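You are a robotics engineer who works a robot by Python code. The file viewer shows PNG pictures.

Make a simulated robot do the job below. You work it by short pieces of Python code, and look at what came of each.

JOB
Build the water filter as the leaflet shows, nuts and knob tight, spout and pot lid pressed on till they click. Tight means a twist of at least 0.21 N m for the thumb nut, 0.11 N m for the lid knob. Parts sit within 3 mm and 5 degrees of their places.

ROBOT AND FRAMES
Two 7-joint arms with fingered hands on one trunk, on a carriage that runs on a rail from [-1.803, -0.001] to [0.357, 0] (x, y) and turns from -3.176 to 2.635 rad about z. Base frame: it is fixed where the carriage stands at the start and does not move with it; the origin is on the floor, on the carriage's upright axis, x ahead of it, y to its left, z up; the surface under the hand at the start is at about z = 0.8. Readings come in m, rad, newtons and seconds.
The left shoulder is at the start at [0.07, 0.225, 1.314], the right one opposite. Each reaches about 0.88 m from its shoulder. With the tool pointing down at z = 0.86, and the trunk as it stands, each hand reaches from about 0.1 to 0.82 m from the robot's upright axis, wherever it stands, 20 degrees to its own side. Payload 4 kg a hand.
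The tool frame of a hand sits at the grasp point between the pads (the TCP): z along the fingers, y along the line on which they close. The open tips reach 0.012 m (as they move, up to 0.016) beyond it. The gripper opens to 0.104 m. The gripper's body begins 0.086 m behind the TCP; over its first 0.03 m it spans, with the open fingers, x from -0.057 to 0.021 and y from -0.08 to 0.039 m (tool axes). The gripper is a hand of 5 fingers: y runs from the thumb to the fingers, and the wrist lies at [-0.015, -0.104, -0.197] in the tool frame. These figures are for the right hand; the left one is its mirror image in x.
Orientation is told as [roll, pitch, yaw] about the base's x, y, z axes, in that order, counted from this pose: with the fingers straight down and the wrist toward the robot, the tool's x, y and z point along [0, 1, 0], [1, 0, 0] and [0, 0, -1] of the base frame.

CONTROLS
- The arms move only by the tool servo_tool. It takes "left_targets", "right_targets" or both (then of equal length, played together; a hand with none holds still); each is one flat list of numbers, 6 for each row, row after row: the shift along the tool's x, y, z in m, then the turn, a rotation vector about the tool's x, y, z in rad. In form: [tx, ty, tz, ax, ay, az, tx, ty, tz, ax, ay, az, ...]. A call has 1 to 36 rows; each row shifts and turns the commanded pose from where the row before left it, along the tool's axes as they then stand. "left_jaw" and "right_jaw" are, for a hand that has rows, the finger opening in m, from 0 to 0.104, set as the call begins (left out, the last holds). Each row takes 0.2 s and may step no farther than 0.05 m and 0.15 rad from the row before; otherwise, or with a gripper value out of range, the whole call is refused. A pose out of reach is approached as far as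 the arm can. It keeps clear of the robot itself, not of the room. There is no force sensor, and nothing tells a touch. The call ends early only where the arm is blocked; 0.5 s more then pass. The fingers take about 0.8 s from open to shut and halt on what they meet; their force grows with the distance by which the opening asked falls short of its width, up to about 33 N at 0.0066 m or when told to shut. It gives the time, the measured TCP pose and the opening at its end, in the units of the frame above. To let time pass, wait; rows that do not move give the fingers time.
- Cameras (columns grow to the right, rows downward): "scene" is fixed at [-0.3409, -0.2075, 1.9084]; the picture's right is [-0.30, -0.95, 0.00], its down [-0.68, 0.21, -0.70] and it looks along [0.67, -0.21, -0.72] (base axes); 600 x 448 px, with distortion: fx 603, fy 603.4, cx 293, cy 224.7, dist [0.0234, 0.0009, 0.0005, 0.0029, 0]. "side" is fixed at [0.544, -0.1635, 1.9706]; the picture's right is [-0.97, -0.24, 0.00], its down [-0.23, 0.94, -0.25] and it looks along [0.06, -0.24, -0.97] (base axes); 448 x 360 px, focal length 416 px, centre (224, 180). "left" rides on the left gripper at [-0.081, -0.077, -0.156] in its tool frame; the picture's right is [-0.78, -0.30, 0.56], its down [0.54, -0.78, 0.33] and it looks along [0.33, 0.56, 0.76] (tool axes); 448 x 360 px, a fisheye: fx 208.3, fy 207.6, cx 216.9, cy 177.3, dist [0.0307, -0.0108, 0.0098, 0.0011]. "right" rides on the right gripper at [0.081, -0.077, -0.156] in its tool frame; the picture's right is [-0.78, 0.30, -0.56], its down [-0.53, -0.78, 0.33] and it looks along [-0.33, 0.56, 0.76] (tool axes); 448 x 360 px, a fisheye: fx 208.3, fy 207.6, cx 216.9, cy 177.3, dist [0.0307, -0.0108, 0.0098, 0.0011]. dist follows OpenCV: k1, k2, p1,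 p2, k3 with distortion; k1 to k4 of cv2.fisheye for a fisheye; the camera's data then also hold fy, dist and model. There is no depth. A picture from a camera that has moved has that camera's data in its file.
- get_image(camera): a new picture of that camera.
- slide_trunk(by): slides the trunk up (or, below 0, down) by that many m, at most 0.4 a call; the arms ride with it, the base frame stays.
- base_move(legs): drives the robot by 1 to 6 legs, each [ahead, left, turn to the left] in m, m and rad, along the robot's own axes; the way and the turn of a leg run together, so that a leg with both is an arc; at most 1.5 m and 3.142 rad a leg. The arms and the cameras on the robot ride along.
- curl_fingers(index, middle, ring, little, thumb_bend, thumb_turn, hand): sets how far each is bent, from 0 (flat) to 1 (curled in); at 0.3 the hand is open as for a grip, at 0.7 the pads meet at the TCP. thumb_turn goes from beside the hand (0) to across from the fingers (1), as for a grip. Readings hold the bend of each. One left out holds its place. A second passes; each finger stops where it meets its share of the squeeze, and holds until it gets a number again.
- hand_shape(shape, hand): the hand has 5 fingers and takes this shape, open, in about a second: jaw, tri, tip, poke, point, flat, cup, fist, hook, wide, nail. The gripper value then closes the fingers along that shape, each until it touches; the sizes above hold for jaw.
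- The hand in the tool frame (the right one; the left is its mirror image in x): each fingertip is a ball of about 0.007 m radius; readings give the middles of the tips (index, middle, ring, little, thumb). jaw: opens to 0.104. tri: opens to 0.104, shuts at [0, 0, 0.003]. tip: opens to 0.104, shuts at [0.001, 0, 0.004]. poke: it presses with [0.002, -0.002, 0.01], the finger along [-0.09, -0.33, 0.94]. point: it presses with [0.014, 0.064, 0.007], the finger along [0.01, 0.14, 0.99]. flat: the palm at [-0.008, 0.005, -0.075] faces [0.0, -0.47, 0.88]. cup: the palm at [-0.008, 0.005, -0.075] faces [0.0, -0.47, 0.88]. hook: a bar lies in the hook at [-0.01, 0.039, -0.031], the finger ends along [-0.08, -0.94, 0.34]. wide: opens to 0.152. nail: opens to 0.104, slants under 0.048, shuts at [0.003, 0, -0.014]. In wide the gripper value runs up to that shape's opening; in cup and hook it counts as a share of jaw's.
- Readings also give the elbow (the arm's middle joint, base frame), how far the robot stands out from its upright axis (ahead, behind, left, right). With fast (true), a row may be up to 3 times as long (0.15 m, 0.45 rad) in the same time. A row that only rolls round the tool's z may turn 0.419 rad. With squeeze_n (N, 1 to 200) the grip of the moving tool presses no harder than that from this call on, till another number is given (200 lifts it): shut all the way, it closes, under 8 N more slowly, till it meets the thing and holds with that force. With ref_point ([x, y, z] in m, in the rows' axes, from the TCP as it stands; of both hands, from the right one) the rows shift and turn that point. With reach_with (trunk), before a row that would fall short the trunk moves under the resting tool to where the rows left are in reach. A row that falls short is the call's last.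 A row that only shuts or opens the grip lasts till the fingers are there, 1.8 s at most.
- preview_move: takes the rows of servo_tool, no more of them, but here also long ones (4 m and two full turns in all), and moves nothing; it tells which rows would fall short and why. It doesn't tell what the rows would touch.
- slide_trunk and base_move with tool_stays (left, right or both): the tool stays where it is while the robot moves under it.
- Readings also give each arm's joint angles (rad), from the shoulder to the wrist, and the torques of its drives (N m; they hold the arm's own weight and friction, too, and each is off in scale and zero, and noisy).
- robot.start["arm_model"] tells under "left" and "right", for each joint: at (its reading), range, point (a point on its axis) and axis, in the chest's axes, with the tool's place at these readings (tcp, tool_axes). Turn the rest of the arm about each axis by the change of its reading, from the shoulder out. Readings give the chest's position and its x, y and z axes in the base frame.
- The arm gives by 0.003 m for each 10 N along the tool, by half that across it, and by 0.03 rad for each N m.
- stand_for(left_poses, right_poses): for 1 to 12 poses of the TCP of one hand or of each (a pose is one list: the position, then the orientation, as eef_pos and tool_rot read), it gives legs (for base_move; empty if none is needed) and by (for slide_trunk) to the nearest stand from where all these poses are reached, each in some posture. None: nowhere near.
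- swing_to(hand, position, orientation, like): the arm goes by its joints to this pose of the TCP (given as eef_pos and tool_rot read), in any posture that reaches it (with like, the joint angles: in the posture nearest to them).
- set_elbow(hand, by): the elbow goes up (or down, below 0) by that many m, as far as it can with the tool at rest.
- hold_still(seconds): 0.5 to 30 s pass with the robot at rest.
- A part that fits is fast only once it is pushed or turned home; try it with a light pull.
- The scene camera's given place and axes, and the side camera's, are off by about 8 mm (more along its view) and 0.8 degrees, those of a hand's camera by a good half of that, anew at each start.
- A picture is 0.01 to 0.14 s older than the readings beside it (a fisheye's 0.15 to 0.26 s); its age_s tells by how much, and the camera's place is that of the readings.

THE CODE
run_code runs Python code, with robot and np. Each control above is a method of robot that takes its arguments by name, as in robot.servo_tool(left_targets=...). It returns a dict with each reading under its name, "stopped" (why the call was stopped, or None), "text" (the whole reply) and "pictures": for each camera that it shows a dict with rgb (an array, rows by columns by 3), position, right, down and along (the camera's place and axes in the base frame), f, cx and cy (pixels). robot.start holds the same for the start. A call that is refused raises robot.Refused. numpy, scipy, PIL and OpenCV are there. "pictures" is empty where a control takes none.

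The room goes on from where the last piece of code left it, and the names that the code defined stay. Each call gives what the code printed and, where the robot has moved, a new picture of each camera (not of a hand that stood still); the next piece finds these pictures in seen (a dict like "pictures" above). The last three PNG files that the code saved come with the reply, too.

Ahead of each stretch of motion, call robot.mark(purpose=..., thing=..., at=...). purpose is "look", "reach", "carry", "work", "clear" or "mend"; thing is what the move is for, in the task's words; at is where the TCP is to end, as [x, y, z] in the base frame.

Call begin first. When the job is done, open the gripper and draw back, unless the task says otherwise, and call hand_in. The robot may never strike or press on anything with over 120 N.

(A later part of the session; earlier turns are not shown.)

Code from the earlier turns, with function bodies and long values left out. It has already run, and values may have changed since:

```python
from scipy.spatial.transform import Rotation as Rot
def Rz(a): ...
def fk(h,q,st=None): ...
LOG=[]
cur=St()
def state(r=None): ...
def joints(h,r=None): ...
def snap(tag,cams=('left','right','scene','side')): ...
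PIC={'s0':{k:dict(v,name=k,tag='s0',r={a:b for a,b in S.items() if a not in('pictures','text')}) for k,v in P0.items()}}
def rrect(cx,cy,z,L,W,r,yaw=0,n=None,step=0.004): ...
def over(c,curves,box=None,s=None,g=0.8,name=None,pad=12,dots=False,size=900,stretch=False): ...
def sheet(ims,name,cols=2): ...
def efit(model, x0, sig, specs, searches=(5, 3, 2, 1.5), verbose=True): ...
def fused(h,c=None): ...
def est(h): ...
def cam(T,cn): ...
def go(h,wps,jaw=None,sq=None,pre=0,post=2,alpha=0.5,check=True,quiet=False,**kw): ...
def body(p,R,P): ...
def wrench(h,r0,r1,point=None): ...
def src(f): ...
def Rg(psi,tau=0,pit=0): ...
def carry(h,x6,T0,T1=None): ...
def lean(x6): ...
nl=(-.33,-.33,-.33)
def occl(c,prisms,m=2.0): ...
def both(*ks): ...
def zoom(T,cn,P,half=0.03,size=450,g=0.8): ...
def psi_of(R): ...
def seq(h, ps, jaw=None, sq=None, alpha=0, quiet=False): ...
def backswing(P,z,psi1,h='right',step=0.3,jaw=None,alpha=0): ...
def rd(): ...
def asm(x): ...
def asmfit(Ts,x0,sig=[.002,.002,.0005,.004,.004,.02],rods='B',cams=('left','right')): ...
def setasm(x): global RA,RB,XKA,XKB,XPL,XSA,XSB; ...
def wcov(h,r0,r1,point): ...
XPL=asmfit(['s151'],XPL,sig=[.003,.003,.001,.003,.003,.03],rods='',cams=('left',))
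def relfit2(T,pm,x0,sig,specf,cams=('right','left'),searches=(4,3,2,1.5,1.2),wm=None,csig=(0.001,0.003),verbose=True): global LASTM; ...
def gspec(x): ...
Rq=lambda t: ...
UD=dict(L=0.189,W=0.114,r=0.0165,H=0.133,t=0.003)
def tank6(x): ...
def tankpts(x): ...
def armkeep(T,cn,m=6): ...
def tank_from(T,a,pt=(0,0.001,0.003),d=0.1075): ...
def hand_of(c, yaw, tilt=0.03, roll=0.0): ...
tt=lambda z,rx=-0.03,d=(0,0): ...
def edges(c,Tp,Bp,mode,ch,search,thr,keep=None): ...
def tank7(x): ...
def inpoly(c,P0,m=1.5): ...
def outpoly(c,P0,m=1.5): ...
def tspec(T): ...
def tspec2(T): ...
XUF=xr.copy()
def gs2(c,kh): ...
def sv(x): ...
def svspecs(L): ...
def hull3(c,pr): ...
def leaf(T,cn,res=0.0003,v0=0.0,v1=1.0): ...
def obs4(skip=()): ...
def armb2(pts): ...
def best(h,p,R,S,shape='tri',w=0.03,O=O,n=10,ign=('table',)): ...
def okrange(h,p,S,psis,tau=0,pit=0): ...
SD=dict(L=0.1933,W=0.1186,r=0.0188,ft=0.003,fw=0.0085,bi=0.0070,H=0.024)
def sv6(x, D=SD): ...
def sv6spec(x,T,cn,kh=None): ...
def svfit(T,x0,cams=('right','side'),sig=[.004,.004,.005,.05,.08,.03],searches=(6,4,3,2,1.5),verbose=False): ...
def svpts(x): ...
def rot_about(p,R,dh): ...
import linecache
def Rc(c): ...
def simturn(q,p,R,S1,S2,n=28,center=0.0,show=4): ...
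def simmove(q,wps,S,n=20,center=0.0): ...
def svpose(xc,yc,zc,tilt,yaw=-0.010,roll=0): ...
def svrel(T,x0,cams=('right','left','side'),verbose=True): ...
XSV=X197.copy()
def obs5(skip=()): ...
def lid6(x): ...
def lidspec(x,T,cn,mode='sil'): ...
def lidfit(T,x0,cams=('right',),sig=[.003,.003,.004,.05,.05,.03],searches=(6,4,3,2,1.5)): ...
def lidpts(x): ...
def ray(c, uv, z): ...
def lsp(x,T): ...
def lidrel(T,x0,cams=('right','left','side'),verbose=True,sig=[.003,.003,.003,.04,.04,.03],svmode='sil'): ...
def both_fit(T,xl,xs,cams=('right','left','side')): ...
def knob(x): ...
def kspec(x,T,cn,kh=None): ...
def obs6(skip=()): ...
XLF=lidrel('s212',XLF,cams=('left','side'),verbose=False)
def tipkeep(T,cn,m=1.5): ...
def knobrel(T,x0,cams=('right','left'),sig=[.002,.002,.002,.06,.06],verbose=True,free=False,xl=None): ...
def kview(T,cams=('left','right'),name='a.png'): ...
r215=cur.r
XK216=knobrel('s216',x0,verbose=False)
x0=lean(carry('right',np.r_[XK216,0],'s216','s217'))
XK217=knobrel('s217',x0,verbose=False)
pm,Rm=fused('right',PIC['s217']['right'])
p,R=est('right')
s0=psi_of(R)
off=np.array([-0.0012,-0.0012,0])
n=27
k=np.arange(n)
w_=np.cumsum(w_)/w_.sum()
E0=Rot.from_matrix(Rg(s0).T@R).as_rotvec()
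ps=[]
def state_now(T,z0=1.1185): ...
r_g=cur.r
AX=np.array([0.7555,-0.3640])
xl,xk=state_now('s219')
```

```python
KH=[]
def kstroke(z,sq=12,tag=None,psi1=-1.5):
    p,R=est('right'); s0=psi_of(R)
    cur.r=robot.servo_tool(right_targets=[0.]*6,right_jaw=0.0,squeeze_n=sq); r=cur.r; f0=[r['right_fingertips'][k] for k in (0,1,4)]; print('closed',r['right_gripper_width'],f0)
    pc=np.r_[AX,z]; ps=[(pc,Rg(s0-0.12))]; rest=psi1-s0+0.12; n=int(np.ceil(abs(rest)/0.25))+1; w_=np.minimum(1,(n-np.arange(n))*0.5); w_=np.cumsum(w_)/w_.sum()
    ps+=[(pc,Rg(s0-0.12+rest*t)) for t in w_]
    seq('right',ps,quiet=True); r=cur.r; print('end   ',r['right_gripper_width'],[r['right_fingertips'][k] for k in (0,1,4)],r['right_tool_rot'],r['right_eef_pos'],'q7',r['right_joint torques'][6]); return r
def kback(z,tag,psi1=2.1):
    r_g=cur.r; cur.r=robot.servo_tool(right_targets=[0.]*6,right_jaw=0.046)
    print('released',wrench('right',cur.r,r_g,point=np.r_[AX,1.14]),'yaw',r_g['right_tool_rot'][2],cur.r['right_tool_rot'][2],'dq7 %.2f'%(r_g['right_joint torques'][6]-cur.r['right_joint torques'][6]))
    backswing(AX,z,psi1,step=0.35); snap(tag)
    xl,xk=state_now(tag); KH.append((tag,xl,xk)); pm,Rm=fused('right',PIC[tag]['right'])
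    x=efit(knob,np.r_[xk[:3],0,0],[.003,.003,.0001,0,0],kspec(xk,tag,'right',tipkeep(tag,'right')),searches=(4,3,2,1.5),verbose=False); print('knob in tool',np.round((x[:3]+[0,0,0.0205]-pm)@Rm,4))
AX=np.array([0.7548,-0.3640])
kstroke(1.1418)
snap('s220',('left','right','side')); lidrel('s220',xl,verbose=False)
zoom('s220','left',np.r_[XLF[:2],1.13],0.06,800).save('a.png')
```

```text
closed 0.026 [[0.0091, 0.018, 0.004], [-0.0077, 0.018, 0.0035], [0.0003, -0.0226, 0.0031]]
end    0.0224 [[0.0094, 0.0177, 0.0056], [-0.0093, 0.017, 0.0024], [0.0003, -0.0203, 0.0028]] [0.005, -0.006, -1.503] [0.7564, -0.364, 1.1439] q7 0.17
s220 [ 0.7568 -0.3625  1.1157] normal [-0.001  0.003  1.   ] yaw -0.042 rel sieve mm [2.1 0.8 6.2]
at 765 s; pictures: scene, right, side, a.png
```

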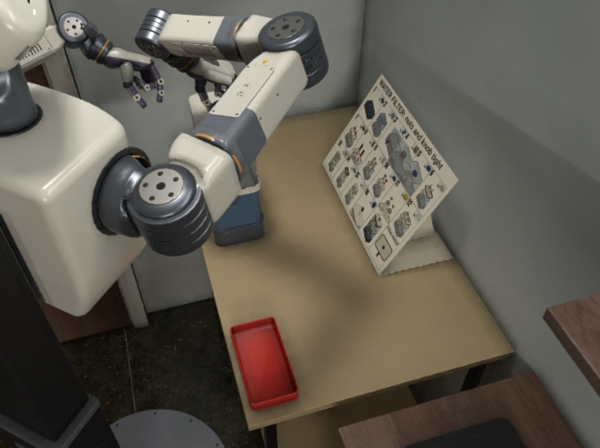

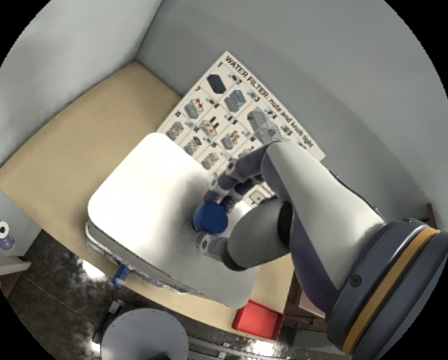

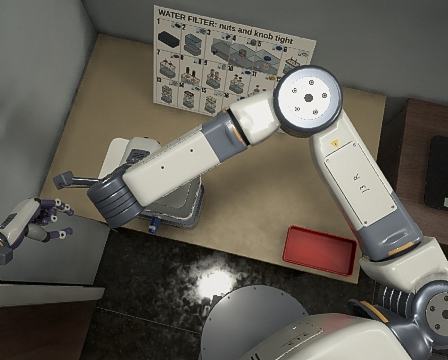

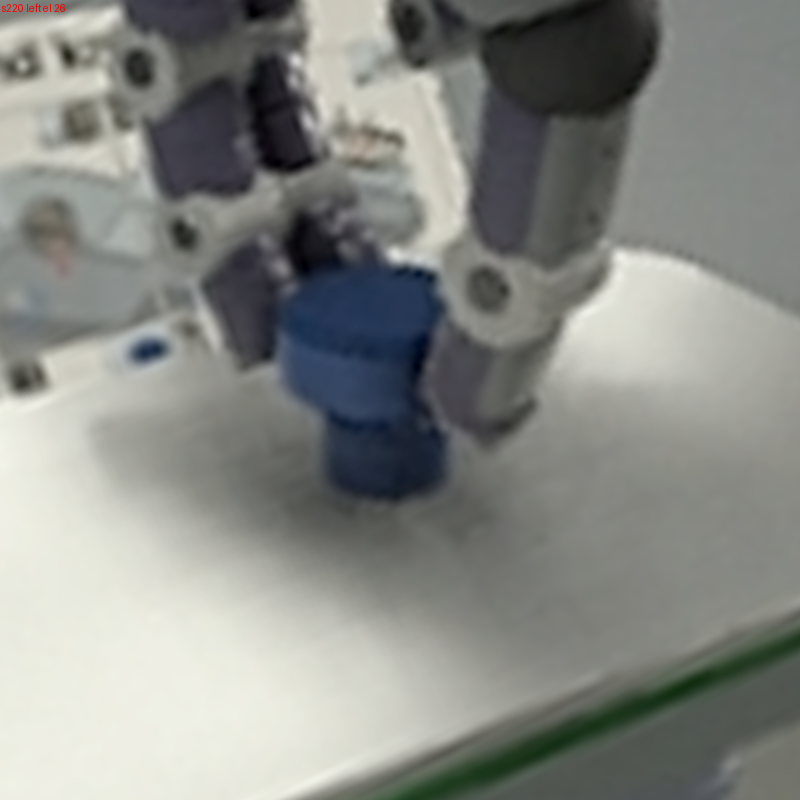

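```python
AX=np.array([0.7540,-0.3640])
kback(1.1426,'s221')
def kheight(T):
    # left camera only: knob fitted upright on the lid's stud, height free
    c=cam(T,'left'); x0=np.r_[KH[-1][1][:2],1.1156,0,0,KH[-1][1][5]]
    def model(x): return {**lid6(np.r_[x[:2],1.1156,0,0,x[2]]),**knob(np.r_[x[0]+x[4]*0.83,x[1]-x[4]*0.56,x[3],0,0])}
    x=np.r_[x0[:2],x0[5],1.1185,0]
    for k in range(2):
        kk=np.r_[x[:2],x[3],0,0]; sp=[(c,'lo','top','lum',8,armkeep(T,'left',4))]+kspec(kk,T,'left',tipkeep(T,'left'))
        x=efit(model,x,[.003,.003,.03,.003,.001],sp,searches=(3,2,1.5),verbose=False)
    print(T,'lid',np.round(x[:3],4),'knob gap mm %.2f'%(1000*(x[3]-1.1156)),'side %.2f'%(1000*x[4])); return x
for T in ('s217','s219','s221'): kheight(T)
sheet([zoom(T,'left',np.r_[XLF[:2],1.13],0.03,600) for T in ('s217','s219','s221')],'a.png',cols=3)
```

```text
released [ 0.14  1.76 -1.97 -0.07  0.14 -0.08] yaw -1.503 -1.501 dq7 -0.04
right 12 rows; at [ 0.7559 -0.3647  1.1437] err mm [ 1.9 -0.7  1.1] rot [ 2. -1.  5.] w 0.0457 q [1.562, 0.066, -1.555, 0.876, 2.149, -1.854, -1.957] elb [0.4991, -0.4457, 1.3395] tq [20.08, -0.27, 6.45, 0.64, 0.63, -0.14, 0.23]
s221 [ 0.7563 -0.3636  1.115 ] normal [ 0.002 -0.007  1.   ] yaw -0.019 rel sieve mm [ 1.7 -0.3  5.5]
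s221 knob foot rel. stud foot mm [ 1.3 -1.   2.8] tilt [ 0.    -0.002] []
knob in tool [ 0.0008 -0.0019  0.0048]
s217 lid [ 0.7559 -0.3632  0.0091] knob gap mm 4.18 side 0.62
s219 lid [ 0.7562 -0.364  -0.0249] knob gap mm 3.67 side 0.45
s221 lid [ 0.7565 -0.3638 -0.0237] knob gap mm 3.09 side 0.59
at 770 s; pictures: scene, right, side, a.png
```

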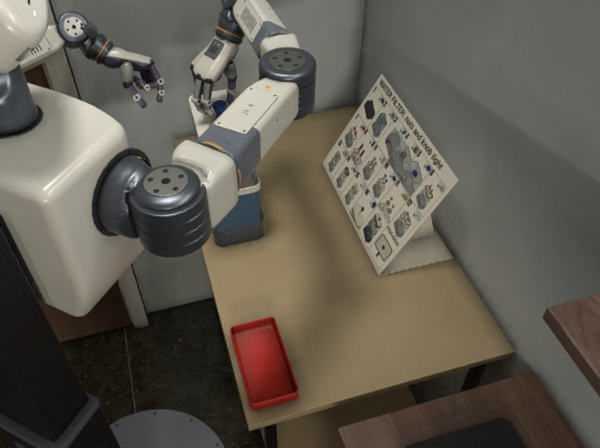

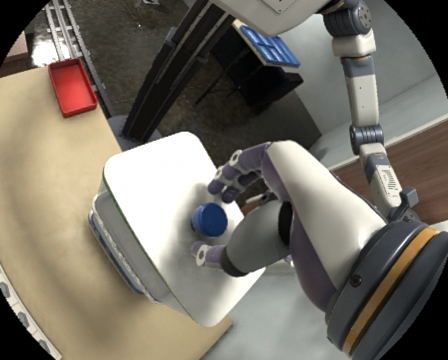

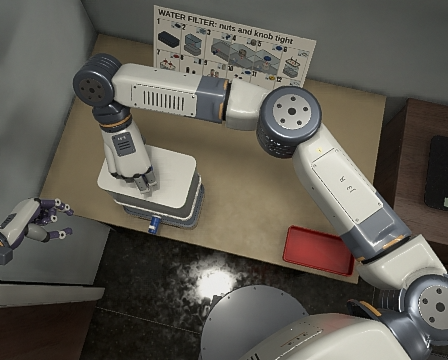

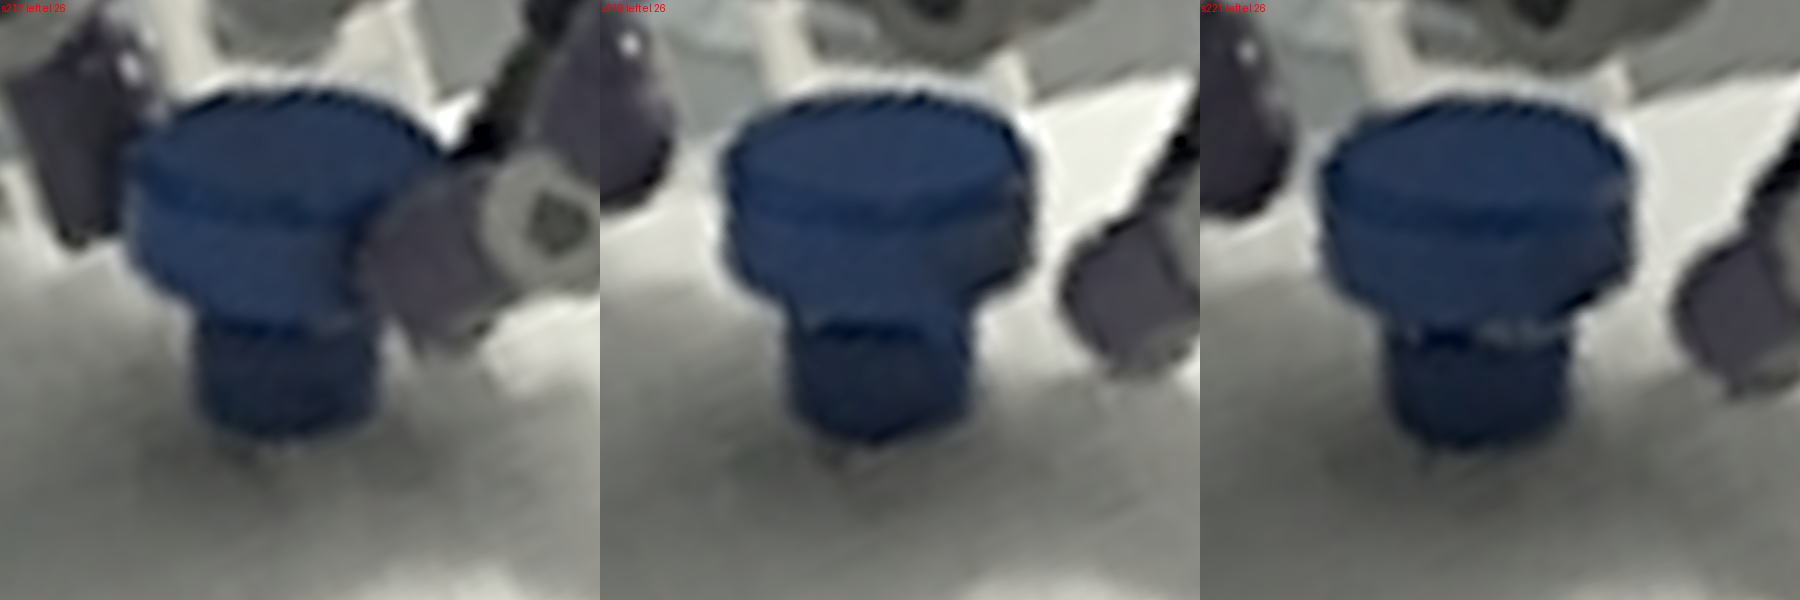

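```python
def kstroke(z,marks=(-1.5,),sq=12,jaw=0.017,thr=0.003,close=True):
    if close:
        cur.r=robot.servo_tool(right_targets=[0.]*12,right_jaw=jaw,squeeze_n=sq); r=cur.r; print('closed',r['right_gripper_width'],[r['right_fingertips'][k] for k in (0,1,4)],'q7',r['right_joint torques'][6])
    for m in marks:
        p,R=est('right'); s0=psi_of(R); pc=np.r_[AX,z]; ps=[]; a0=s0
        if np.linalg.norm(p-pc)>1e-6: a0=s0-0.12; ps=[(pc,Rg(a0))]
        rest=m-a0; n=int(np.ceil(abs(rest)/0.25))+(abs(rest)>0.6); w_=np.minimum(1,(n-np.arange(n))*0.5); w_=np.cumsum(w_)/w_.sum()
        ps+=[(pc,Rg(a0+rest*t)) for t in w_]
        seq('right',ps,quiet=True); r=cur.r; ft=r['right_fingertips']
        print('psi %.2f'%m,r['right_gripper_width'],[ft[k] for k in (0,1,4)],'yaw',r['right_tool_rot'][2],r['right_eef_pos'],'q7',r['right_joint torques'][6])
        if abs(ft[4][0])>thr: return True
    return False
t_=kstroke(1.1408)
if not t_:
    kback(1.1415,'s222'); kheight('s222')
```

```text
closed 0.0285 [[0.0081, 0.0203, 0.0027], [-0.0093, 0.0196, 0.0027], [0.0001, -0.0196, 0.0019]] q7 0.23
psi -1.50 0.0271 [[0.0087, 0.0201, 0.0042], [-0.0093, 0.0196, 0.0027], [0.0017, -0.0199, 0.0031]] yaw -1.506 [0.7547, -0.3637, 1.1416] q7 0.13
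released [ 0.23  0.53 -3.74 -0.03  0.18 -0.06] yaw -1.506 -1.498 dq7 -0.09
right 12 rows; at [ 0.755  -0.3643  1.1406] err mm [ 1.  -0.3 -0.9] rot [0. 2. 6.] w 0.0469 q [1.585, 0.066, -1.621, 0.878, 2.199, -1.827, -1.976] elb [0.4983, -0.4469, 1.3465] tq [20.34, -0.93, 6.3, -0.36, 0.59, -0.3, 0.18]
s222 [ 0.7553 -0.3649  1.115 ] normal [-0.001 -0.004  1.   ] yaw -0.004 rel sieve mm [ 0.7 -1.6  5.5]
s222 knob foot rel. stud foot mm [ 0.2 -2.5  2.2] tilt [-0.008  0.004] []
knob in tool [ 0.0031 -0.0031  0.0023]
s222 lid [ 0.755  -0.3658 -0.0126] knob gap mm 2.80 side 0.39
at 780 s; pictures: scene, side
```

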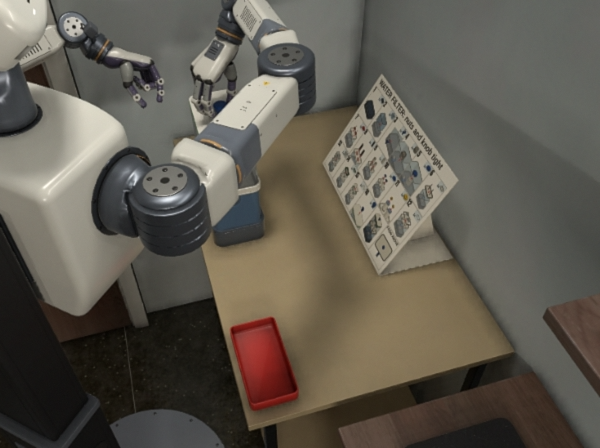

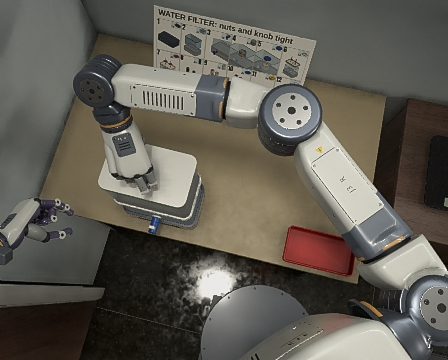

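```python
C0=np.array([0.7547,-0.3635])
def axp(a,z):
    t=(2.1-a)/3.6; e=(1-t)*np.array([0.002,0.0026])+t*np.array([0.0015,0.0004])
    return np.r_[C0-e-0.001*np.array([np.cos(a),np.sin(a)]),z]
def kstroke(z,marks=(-1.5,),sq=12,jaw=0.017,thr=0.003,close=True):
    if close:
        s0=psi_of(est('right')[1]); p,R=est('right')
        seq('right',[(np.r_[axp(s0,0)[:2],p[2]],Rg(s0))]*2,jaw=jaw,sq=sq,quiet=True); r=cur.r; print('closed',r['right_gripper_width'],[r['right_fingertips'][k] for k in (0,1,4)],'q7',r['right_joint torques'][6])
    for m in marks:
        s0=psi_of(est('right')[1]); n=int(np.ceil(abs(m-s0)/0.146))
        seq('right',[(axp(a,z),Rg(a)) for a in np.linspace(s0,m,n+1)[1:]],quiet=True); r=cur.r; ft=r['right_fingertips']
        print('psi %.2f'%m,r['right_gripper_width'],[ft[k] for k in (0,1,4)],'yaw',r['right_tool_rot'][2],r['right_eef_pos'],'q7',r['right_joint torques'][6])
        if abs(ft[4][0])>thr: return True
    return False
def kback(z,tag,psi1=2.1):
    r_g=cur.r; cur.r=robot.servo_tool(right_targets=[0.]*6,right_jaw=0.046)
    print('released',wrench('right',cur.r,r_g,point=np.r_[C0,1.14]),'yaw',r_g['right_tool_rot'][2],cur.r['right_tool_rot'][2],'dq7 %.2f'%(r_g['right_joint torques'][6]-cur.r['right_joint torques'][6]))
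    backswing(axp(psi1,z)[:2],z,psi1,step=0.35); snap(tag)
    xl,xk=state_now(tag); KH.append((tag,xl,xk)); pm,Rm=fused('right',PIC[tag]['right'])
    x=efit(knob,np.r_[xk[:3],0,0],[.003,.003,.0001,0,0],kspec(xk,tag,'right',tipkeep(tag,'right')),searches=(4,3,2,1.5),verbose=False); print('knob in tool',np.round((x[:3]+[0,0,0.0205]-pm)@Rm,4)); kheight(tag)
t_=kstroke(1.1404,marks=(0.3,-1.5))
if not t_: kback(1.141,'s223')
```

```text
closed 0.0292 [[0.0085, 0.02, 0.0039], [-0.0092, 0.0208, 0.0032], [0.0, -0.0213, 0.0029]] q7 0.15
psi 0.30 0.027 [[0.0078, 0.0189, 0.0039], [-0.0079, 0.0201, 0.0045], [-0.0013, -0.0206, 0.0021]] yaw 0.306 [0.7537, -0.3655, 1.1419] q7 0.23
psi -1.50 0.0269 [[0.0078, 0.0189, 0.0039], [-0.0086, 0.02, 0.0034], [0.0003, -0.0198, 0.0032]] yaw -1.5 [0.755, -0.364, 1.1397] q7 0.18
released [-1.18  1.04 -0.69 -0.05  0.04 -0.07] yaw -1.5 -1.495 dq7 -0.03
right 12 rows; at [ 0.7533 -0.368   1.1409] err mm [ 0.1 -1.  -0.1] rot [6. 3. 5.] w 0.0472 q [1.56, 0.068, -1.569, 0.866, 2.155, -1.854, -1.972] elb [0.5021, -0.4453, 1.3412] tq [20.45, -1.54, 6.31, 0.24, 0.56, -0.17, 0.26]
s223 [ 0.7532 -0.3649  1.1149] normal [ 0.002 -0.006  1.   ] yaw -0.013 rel sieve mm [-1.4 -1.6  5.4]
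s223 knob foot rel. stud foot mm [-1.7 -2.3  1.7] tilt [ 0.004 -0.004] []
knob in tool [0.0017 0.0017 0.0031]
s223 lid [ 0.7529 -0.3658 -0.0132] knob gap mm 1.90 side 0.47
at 791 s; pictures: scene, right, side
```

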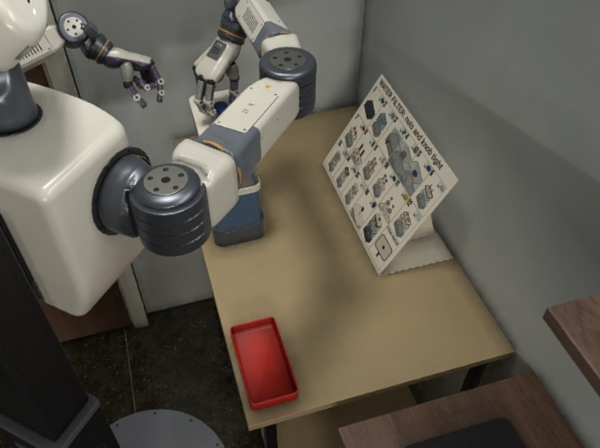

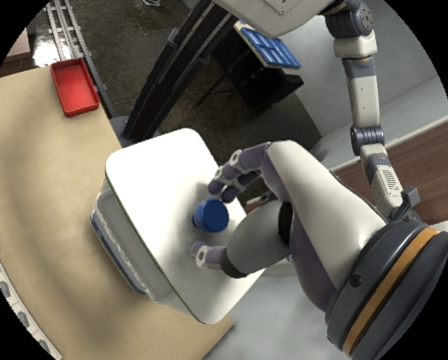

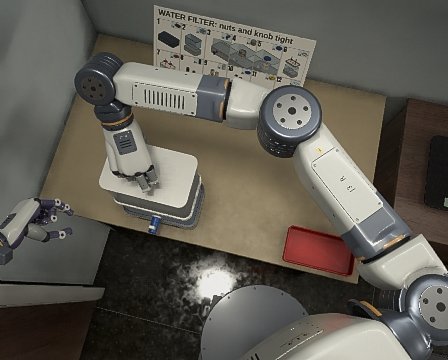

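```python
C0=np.array([0.7557,-0.3624])
t_=kstroke(1.1398,marks=(0.9,-0.3,-1.5))
if not t_: kback(1.1404,'s224')
```

```text
closed 0.0301 [[0.0077, 0.0202, 0.0039], [-0.0091, 0.0217, 0.0033], [0.0005, -0.0206, 0.0023]] q7 0.2
psi 0.90 0.0267 [[0.0087, 0.0194, 0.0022], [-0.0092, 0.0187, 0.0033], [-0.0001, -0.0202, 0.0027]] yaw 0.905 [0.7542, -0.3659, 1.1413] q7 0.22
psi -0.30 0.0258 [[0.0092, 0.018, 0.0034], [-0.0092, 0.0187, 0.0033], [-0.0001, -0.0202, 0.0027]] yaw -0.299 [0.7545, -0.365, 1.1412] q7 0.21
psi -1.50 0.0258 [[0.0092, 0.018, 0.0034], [-0.0092, 0.0187, 0.0033], [0.0003, -0.0198, 0.0017]] yaw -1.498 [0.7547, -0.3623, 1.14] q7 0.16
released [ 0.21  1.87 -0.23  0.03 -0.04  0.03] yaw -1.498 -1.492 dq7 -0.01
right 12 rows; at [ 0.7555 -0.3666  1.141 ] err mm [ 1.3 -0.7  0.6] rot [ 2.  5. 10.] w 0.0469 q [1.559, 0.059, -1.56, 0.859, 2.145, -1.861, -1.972] elb [0.5031, -0.4466, 1.3406] tq [20.23, -1.29, 6.34, 0.28, 0.57, -0.24, 0.26]
s224 [ 0.7561 -0.3626  1.1151] normal [-0.001 -0.004  1.   ] yaw -0.009 rel sieve mm [1.5 0.7 5.6]
s224 knob foot rel. stud foot mm [ 1.1 -0.1  1.2] tilt [0.001 0.001] []
knob in tool [0.0006 0.0007 0.0038]
s224 lid [ 0.7558 -0.3636 -0.0146] knob gap mm 1.52 side 0.61
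at 803 s; pictures: scene, side
```

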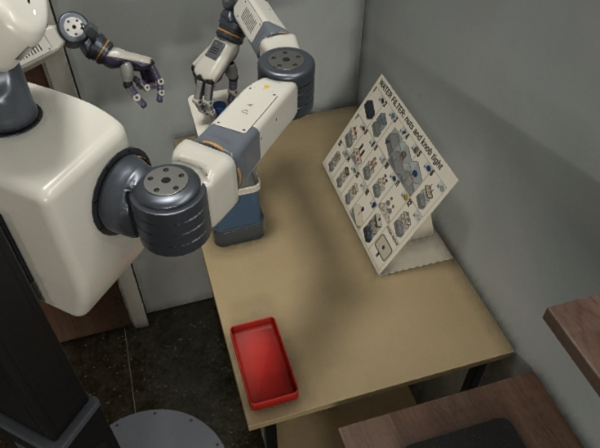

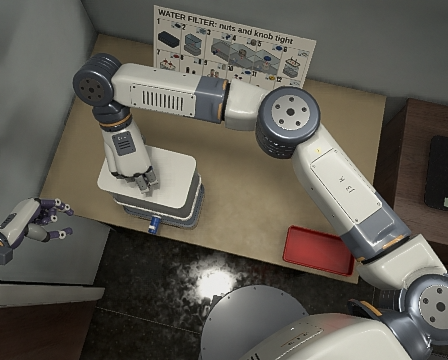

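```python
C0=np.array([0.7552,-0.3627])
def lidyaw(tag):
    snap(tag,('left',)); c=cam(tag,'left'); x0=KH[-1][1]
    x=efit(lambda x:lid6(np.r_[x[:2],1.1156,0,0,x[2]]),np.r_[x0[:2],x0[5]],[.004,.004,.05],[(c,'lo','top','lum',8,armkeep(tag,'left',4))],searches=(6,4,3,2,1.5),verbose=False); return x
first=True
for m in (1.52,0.94,0.36,-0.22,-0.8,-1.38):
    t_=kstroke(1.1395,marks=(m,),sq=16,thr=0.0022,close=first); first=False
    x=lidyaw('t9'); print('     lid',np.round(x,4))
    if t_ or x[2]<-0.05: break
snap('s225'); zoom('s225','left',np.r_[XLF[:2],1.12],0.07,800).save('a.png')
```

```text
closed 0.027 [[0.0096, 0.0181, 0.0036], [-0.0089, 0.0201, 0.003], [0.0002, -0.02, 0.0021]] q7 0.21
psi 1.52 0.0252 [[0.0093, 0.0172, 0.0045], [-0.0097, 0.0195, 0.0039], [-0.0007, -0.0206, 0.0027]] yaw 1.524 [0.7539, -0.3663, 1.1411] q7 0.2
     lid [ 0.7561 -0.3643 -0.0216]
psi 0.94 0.0243 [[0.0087, 0.0162, 0.0036], [-0.0097, 0.0195, 0.0039], [-0.0028, -0.0203, 0.0017]] yaw 0.951 [0.7548, -0.3658, 1.1396] q7 0.34
     lid [ 0.7569 -0.365  -0.0304]
at 807 s; pictures: scene, right, side, a.png
```

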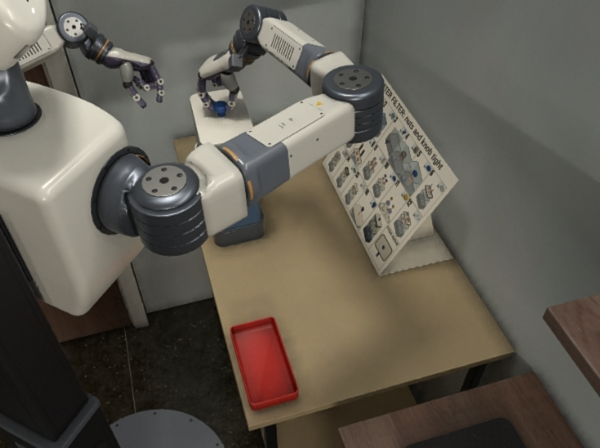

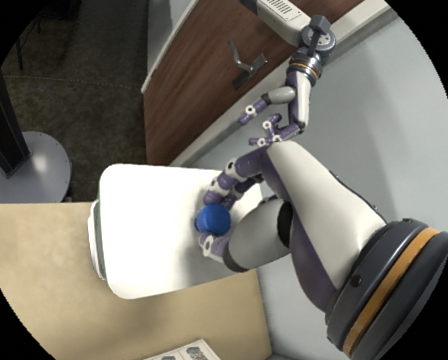

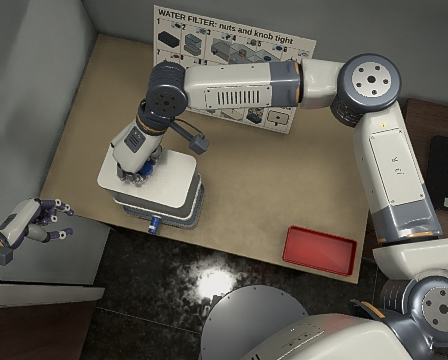

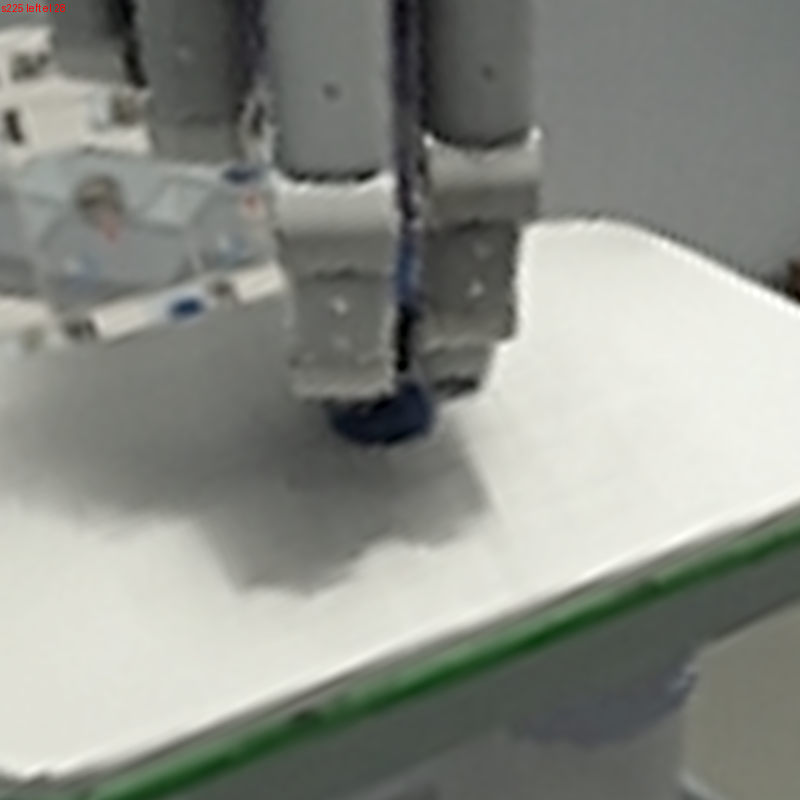

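```python
base=[r for h,tgt,pm,r in LOG if h=='right' and 791<r['time_s']<800 and abs(psi_of(tgt[1])-0.9)<0.01][-1]
print('base',base['right_joint torques']); print('now ',cur.r['right_joint torques'],wcov('right',base,cur.r,np.r_[C0,1.137])[:2])
for m in (0.80,0.66):
    seq('right',[(axp(m,1.1395),Rg(m))]*1,sq=22,quiet=True); r=cur.r; ft=r['right_fingertips']
    print('psi %.2f'%m,r['right_gripper_width'],[ft[k] for k in (0,1,4)],'yaw',r['right_tool_rot'][2],r['right_eef_pos'],r['right_joint torques'],wrench('right',base,r,point=np.r_[C0,1.137]))
    x=lidyaw('t9'); print('     lid',np.round(x,4))
    if abs(ft[4][0])>0.0045 or x[2]<-0.07: break
snap('s226'); sheet([zoom('s226','left',[0.7545,-0.3635,1.03],0.16,900),zoom('s226','right',np.r_[XLF[:2],1.135],0.04,900)],'a.png')
```

```text
base [17.75, -0.65, 8.79, 0.3, 0.51, 0.5, 0.22]
now  [17.98, 0.68, 8.15, -0.97, -0.11, 0.66, 0.34] (array([ 1.15, -2.55, -1.09, -0.01,  0.09, -0.23]), array([1.26, 0.84, 0.9 , 0.2 , 0.24, 0.14]))
psi 0.80 0.0221 [[0.0099, 0.0147, 0.0042], [-0.0097, 0.0195, 0.0039], [-0.0045, -0.0191, 0.002]] yaw 0.817 [0.7541, -0.3639, 1.142] [18.13, 0.92, 7.84, -1.54, -0.28, 0.86, 0.42] [ 2.53 -3.15 -1.95  0.02  0.12 -0.38]
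     lid [ 0.7569 -0.3654 -0.0435]
psi 0.66 0.0221 [[0.0091, 0.0128, 0.0024], [-0.0092, 0.0206, 0.0029], [0.0002, -0.0184, 0.002]] yaw 0.675 [0.7528, -0.3647, 1.1405] [15.68, 0.1, 7.49, -2.52, -0.64, 0.74, 0.36] [ 5.32 -3.83 -4.96 -0.    0.32 -0.32]
     lid [ 0.7574 -0.3669 -0.0432]
at 809 s; pictures: scene, right, side, a.png
```

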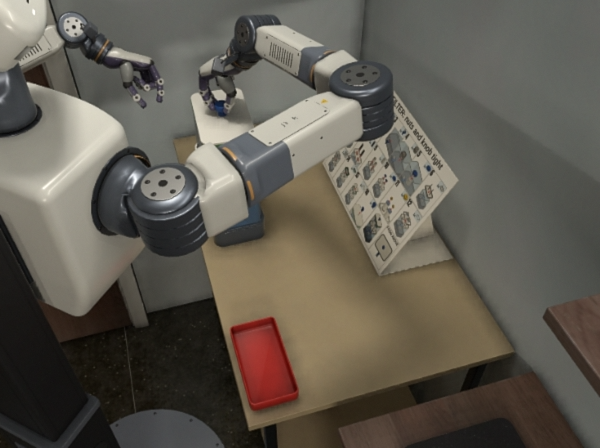

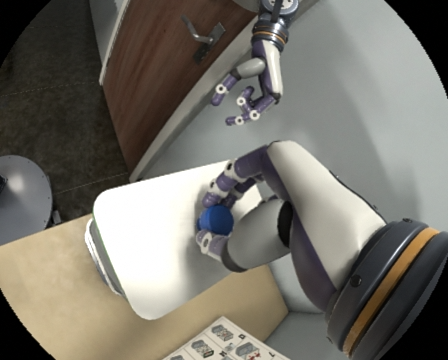

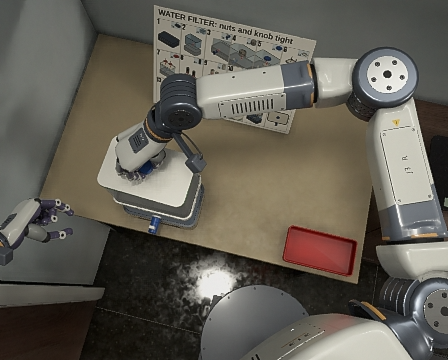

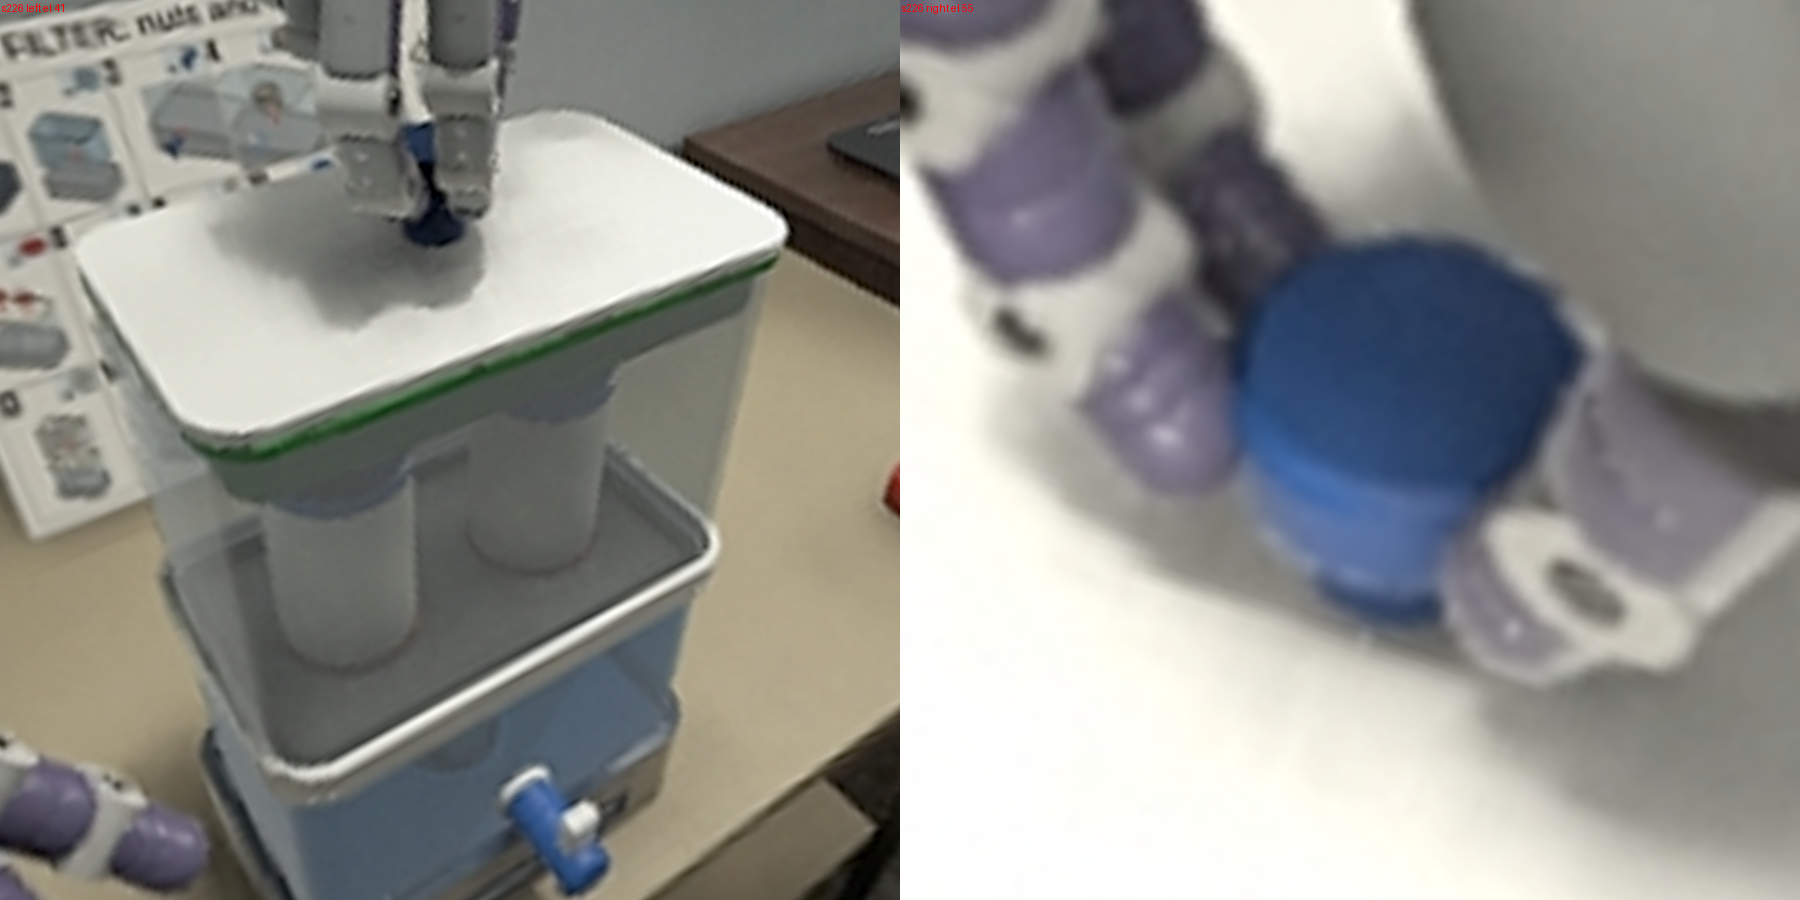

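```python
r_g=rd()
cur.r=robot.servo_tool(right_targets=[0.]*12,right_jaw=0.046)
print(r_g['right_joint torques'],cur.r['right_joint torques'],r_g['right_tool_rot'],cur.r['right_tool_rot'],r_g['right_eef_pos'],cur.r['right_eef_pos'])
print(wcov('right',cur.r,r_g,np.r_[C0,1.137]))
for lab,k in (('0.94',-3),('0.80',-2)):
    h,tgt,pm,r=LOG[k]; print(lab,round(psi_of(tgt[1]),2),r['right_joint torques'])
p_,R_,pts,axs=fk('right',joints('right'),state()); print('q7 axis',axs[6],'dist of knob from it',np.cross(np.r_[C0,1.137]-pts[6],axs[6]))
snap('s227'); xl,xk=state_now('s227',1.1165); KH.append(('s227',xl,xk))
sheet([zoom('s227','left',[0.7545,-0.3635,1.03],0.16,900),zoom('s227','right',np.r_[XLF[:2],1.135],0.04,900)],'a.png')
```

```text
[15.68, 0.1, 7.49, -2.52, -0.64, 0.74, 0.36] [17.08, -1.34, 8.68, -0.75, 0.24, 0.7, 0.2] [0.0, -0.006, 0.675] [0.0, -0.002, 0.665] [0.7528, -0.3647, 1.1405] [0.7537, -0.3666, 1.139]
(array([ 2.47, -3.1 , -3.48, -0.02,  0.12, -0.36]), array([1.33, 0.85, 0.95, 0.2 , 0.25, 0.14]), array([-0.49,  0.03,  0.29,  0.15, -0.07, -0.01,  0.02]))
0.94 0.94 [17.98, 0.68, 8.15, -0.97, -0.11, 0.66, 0.34]
0.80 0.8 [18.13, 0.92, 7.84, -1.54, -0.28, 0.86, 0.42]
q7 axis [ 0.4761  0.3706 -0.7975] dist of knob from it [ 0.0104 -0.0373 -0.0111]
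s227 [ 0.7564 -0.366   1.1155] normal [0.    0.005 1.   ] yaw -0.023 rel sieve mm [ 1.8 -2.7  5.9]
s227 knob foot rel. stud foot mm [ 0.2 -2.9  1.9] tilt [-0.003  0.013] []
at 810 s; pictures: scene, right, side, a.png
```

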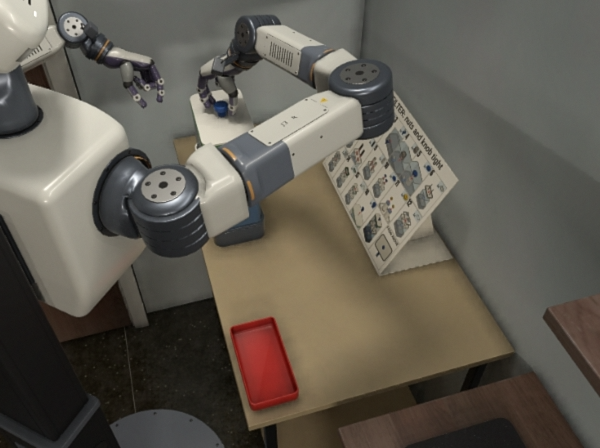

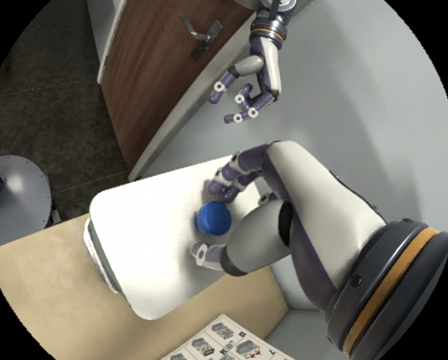

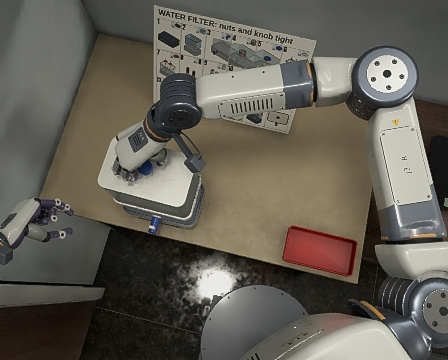

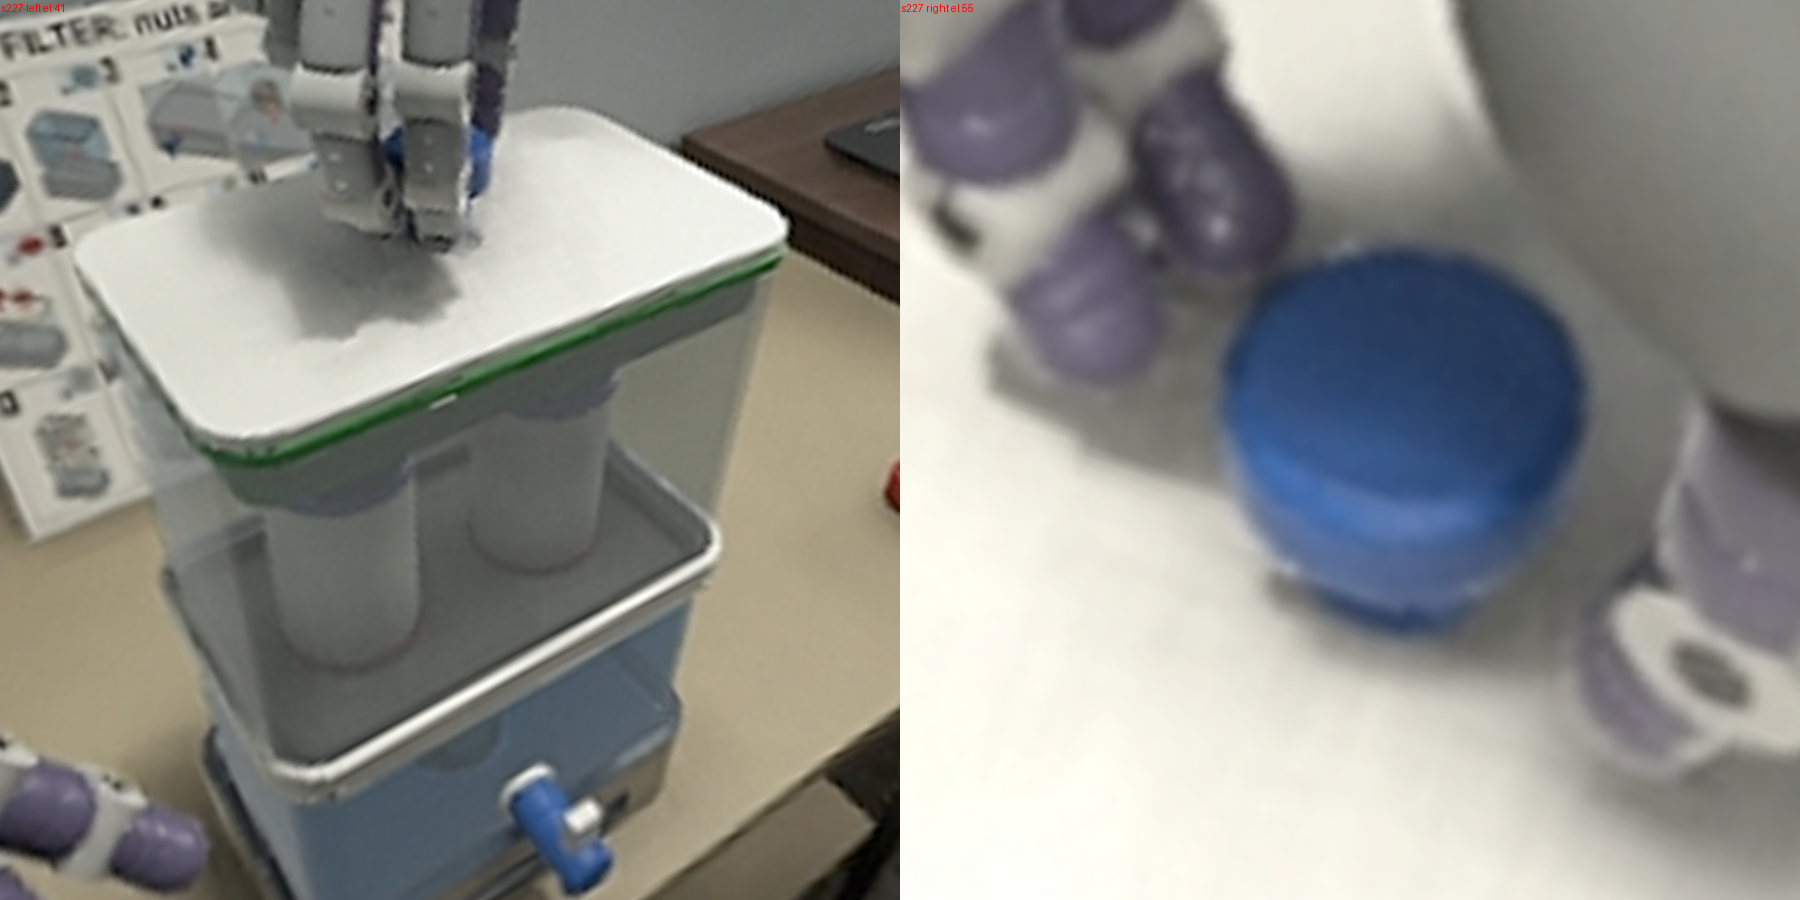

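```python
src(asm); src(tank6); print(XPL,XUF,UD)
for n in ('xT','TK','xS','XST','STAND','MT'):
    if n in globals() and not isinstance(globals()[n],dict): print(n,globals()[n])
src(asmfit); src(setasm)
print(asm(XPL).keys())
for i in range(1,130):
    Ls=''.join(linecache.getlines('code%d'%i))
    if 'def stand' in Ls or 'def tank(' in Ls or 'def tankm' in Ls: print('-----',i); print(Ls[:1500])
```

```text
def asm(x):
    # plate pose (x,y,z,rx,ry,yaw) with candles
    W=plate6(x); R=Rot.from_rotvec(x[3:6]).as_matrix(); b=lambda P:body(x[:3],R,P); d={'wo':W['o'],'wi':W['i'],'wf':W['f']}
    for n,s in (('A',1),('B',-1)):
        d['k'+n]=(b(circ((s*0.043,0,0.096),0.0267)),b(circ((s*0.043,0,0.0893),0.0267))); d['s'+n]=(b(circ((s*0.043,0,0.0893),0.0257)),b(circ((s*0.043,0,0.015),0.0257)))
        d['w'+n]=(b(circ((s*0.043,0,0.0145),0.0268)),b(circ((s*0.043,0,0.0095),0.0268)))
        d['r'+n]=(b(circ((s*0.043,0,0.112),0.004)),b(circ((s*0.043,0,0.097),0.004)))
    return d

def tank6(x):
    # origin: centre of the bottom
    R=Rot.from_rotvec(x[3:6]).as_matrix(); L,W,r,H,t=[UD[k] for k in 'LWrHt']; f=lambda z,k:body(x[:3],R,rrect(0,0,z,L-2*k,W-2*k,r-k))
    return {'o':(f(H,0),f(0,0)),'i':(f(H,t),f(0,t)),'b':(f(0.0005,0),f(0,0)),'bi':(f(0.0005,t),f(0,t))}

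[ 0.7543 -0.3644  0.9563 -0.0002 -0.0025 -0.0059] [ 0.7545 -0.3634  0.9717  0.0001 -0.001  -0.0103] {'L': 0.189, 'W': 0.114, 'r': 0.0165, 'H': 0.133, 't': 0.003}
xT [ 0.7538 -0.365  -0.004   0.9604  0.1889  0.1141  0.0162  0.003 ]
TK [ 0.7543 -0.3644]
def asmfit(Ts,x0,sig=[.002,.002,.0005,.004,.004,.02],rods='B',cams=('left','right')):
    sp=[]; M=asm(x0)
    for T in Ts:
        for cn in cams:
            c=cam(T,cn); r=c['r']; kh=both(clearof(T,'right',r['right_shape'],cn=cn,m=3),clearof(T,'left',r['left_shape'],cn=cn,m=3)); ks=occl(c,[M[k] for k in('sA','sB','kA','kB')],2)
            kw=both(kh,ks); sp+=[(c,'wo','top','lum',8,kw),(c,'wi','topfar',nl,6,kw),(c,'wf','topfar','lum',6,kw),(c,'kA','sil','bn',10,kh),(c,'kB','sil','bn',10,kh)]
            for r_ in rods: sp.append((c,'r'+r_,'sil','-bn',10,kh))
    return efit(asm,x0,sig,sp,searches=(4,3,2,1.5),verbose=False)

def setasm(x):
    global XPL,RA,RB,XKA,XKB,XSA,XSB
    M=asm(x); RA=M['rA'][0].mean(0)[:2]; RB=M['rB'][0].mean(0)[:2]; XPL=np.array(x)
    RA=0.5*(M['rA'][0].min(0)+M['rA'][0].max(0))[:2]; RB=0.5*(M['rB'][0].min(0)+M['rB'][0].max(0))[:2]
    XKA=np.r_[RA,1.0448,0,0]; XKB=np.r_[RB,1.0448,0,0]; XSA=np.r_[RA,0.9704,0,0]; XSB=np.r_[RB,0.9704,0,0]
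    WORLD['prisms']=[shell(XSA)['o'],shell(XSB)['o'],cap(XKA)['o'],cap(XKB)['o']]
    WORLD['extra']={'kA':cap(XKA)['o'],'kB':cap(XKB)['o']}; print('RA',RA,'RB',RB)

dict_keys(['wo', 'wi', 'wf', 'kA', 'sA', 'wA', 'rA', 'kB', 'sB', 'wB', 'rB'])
at 810 s; pictures: none, as the robot has not moved
```

```python
def stack(x): # plate xy yaw | tank xy yaw | sieve xy yaw | lid xy yaw
    t=tank7(np.r_[x[3:5],0.9717,0,0,x[5]]); s=sv6(np.r_[x[6:8],1.1096,0,0,x[8]]); l=lid6(np.r_[x[9:11],1.1156,0,0,x[11]])
    R=Rz(x[8]); s['sb']=(body(np.r_[x[6:8],0],R,rrect(0,0,1.1072,SD['L'],SD['W'],SD['r'])),body(np.r_[x[6:8],0],R,rrect(0,0,1.1062,SD['L'],SD['W'],SD['r'])))
    return {**asm(np.r_[x[:2],XPL[2:5],x[2]]),**t,**s,**l}
def stackfit(T,x0,cams=('right','left','side'),verbose=False):
    x=np.array(x0,float)
    def f(c,kh):
        cn=c['name']; kh=armkeep(T,cn,5); M=stack(x); free=both(kh,outpoly(c,hull3(c,M['lo']),1.0)); free2=both(kh,outpoly(c,hull3(c,M['so']),2.5),outpoly(c,hull3(c,M['lo']),2.5))
        ks=both(free2,occl(c,[M[k] for k in('sA','sB','kA','kB')],1.5)); out=outpoly(c,M['wo'][0],2)
        sp=[('lo','top','lum',8,kh),('wo','top','lum',8,ks),('so','sil','gn',6,free)]
        if cn=='left': sp+=[('wi','topfar',nl,8,ks),('sA','sil','lum',5,free2),('sB','sil','lum',5,free2),('o','sil',nl,6,both(ks,out,lambda P,q:P[:,0]>0.8)),('o','sil','bn',4,both(ks,out))]
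        else: sp+=[('o','sil','bn',4,both(ks,out))]
        return sp
    for k in range(2): x=relfit2(T,stack,x,[.001,.001,.01,.002,.002,.02,.002,.002,.03,.003,.003,.04],f,cams=cams,searches=(4,3,2,1.5) if k==0 else (2,1.5),wm={'dummy':asm(XPL)['rA']},verbose=verbose and k==1)
    print(T,'plate',np.round(x[:3],4),' rel. plate (mm, mm, deg):',{n:np.round(np.r_[1000*(x[i:i+2]-x[:2]),np.degrees(x[i+2]-x[2])],1).tolist() for n,i in (('tank',3),('sieve',6),('lid',9))}); return x
X0=np.r_[XPL[:2],XPL[5],XUF[:2],XUF[5],XSV[:2],0,XLF[:2],XLF[5]]
xs=stackfit('s212',X0,cams=('left','side'))
xs=stackfit('s216',X0)
x1=X0.copy(); x1[6:]=[0.755,-0.365,-0.02,0.7564,-0.366,-0.023]
xs=stackfit('s227',x1,verbose=True)
over(cam('s227','left'),[LASTM[k+'@left'][i] for k,i in (('lo',0),('so',1),('o',1),('wo',0),('o',0))],size=1500,name='a.png')
sheet([over(cam('s227',cn),[LASTM[k+'@'+cn][i] for k,i in (('lo',0),('so',1),('o',1),('wo',0))],size=950) for cn in ('right','side')],'b.png')
```

```text
s212 plate [ 0.7545 -0.3645 -0.0091]  rel. plate (mm, mm, deg): {'tank': [0.8, 1.8, -0.4], 'sieve': [0.7, 0.9, 0.6], 'lid': [0.2, 1.5, 1.0]}
Traceback (most recent call last):
  File "code17", line 45, in cam
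    def cam(T,cn): return camv(T,cn,[pv(k) for k in ckeys(T,cn)])
                          ~~~~^^^^^^^^^^^^^^^^^^^^^^^^^^^^^^^^^^^
  File "code17", line 44, in camv
    a=np.asarray(a); return cor(basecam(T,cn),{cn:a[:6]+(a[6:] if len(a)>6 else 0)})
                                ~~~~~~~^^^^^^
  File "code27", line 14, in basecam
    def basecam(T,cn): return TOOLC[cn] if T=='tool' else _bc(T,cn)
                                                          ~~~^^^^^^
  File "code17", line 36, in basecam
    c=PIC[T][cn]
      ~~~~~~^^^^
KeyError: 'side'
at 810 s; pictures: none, as the robot has not moved
```

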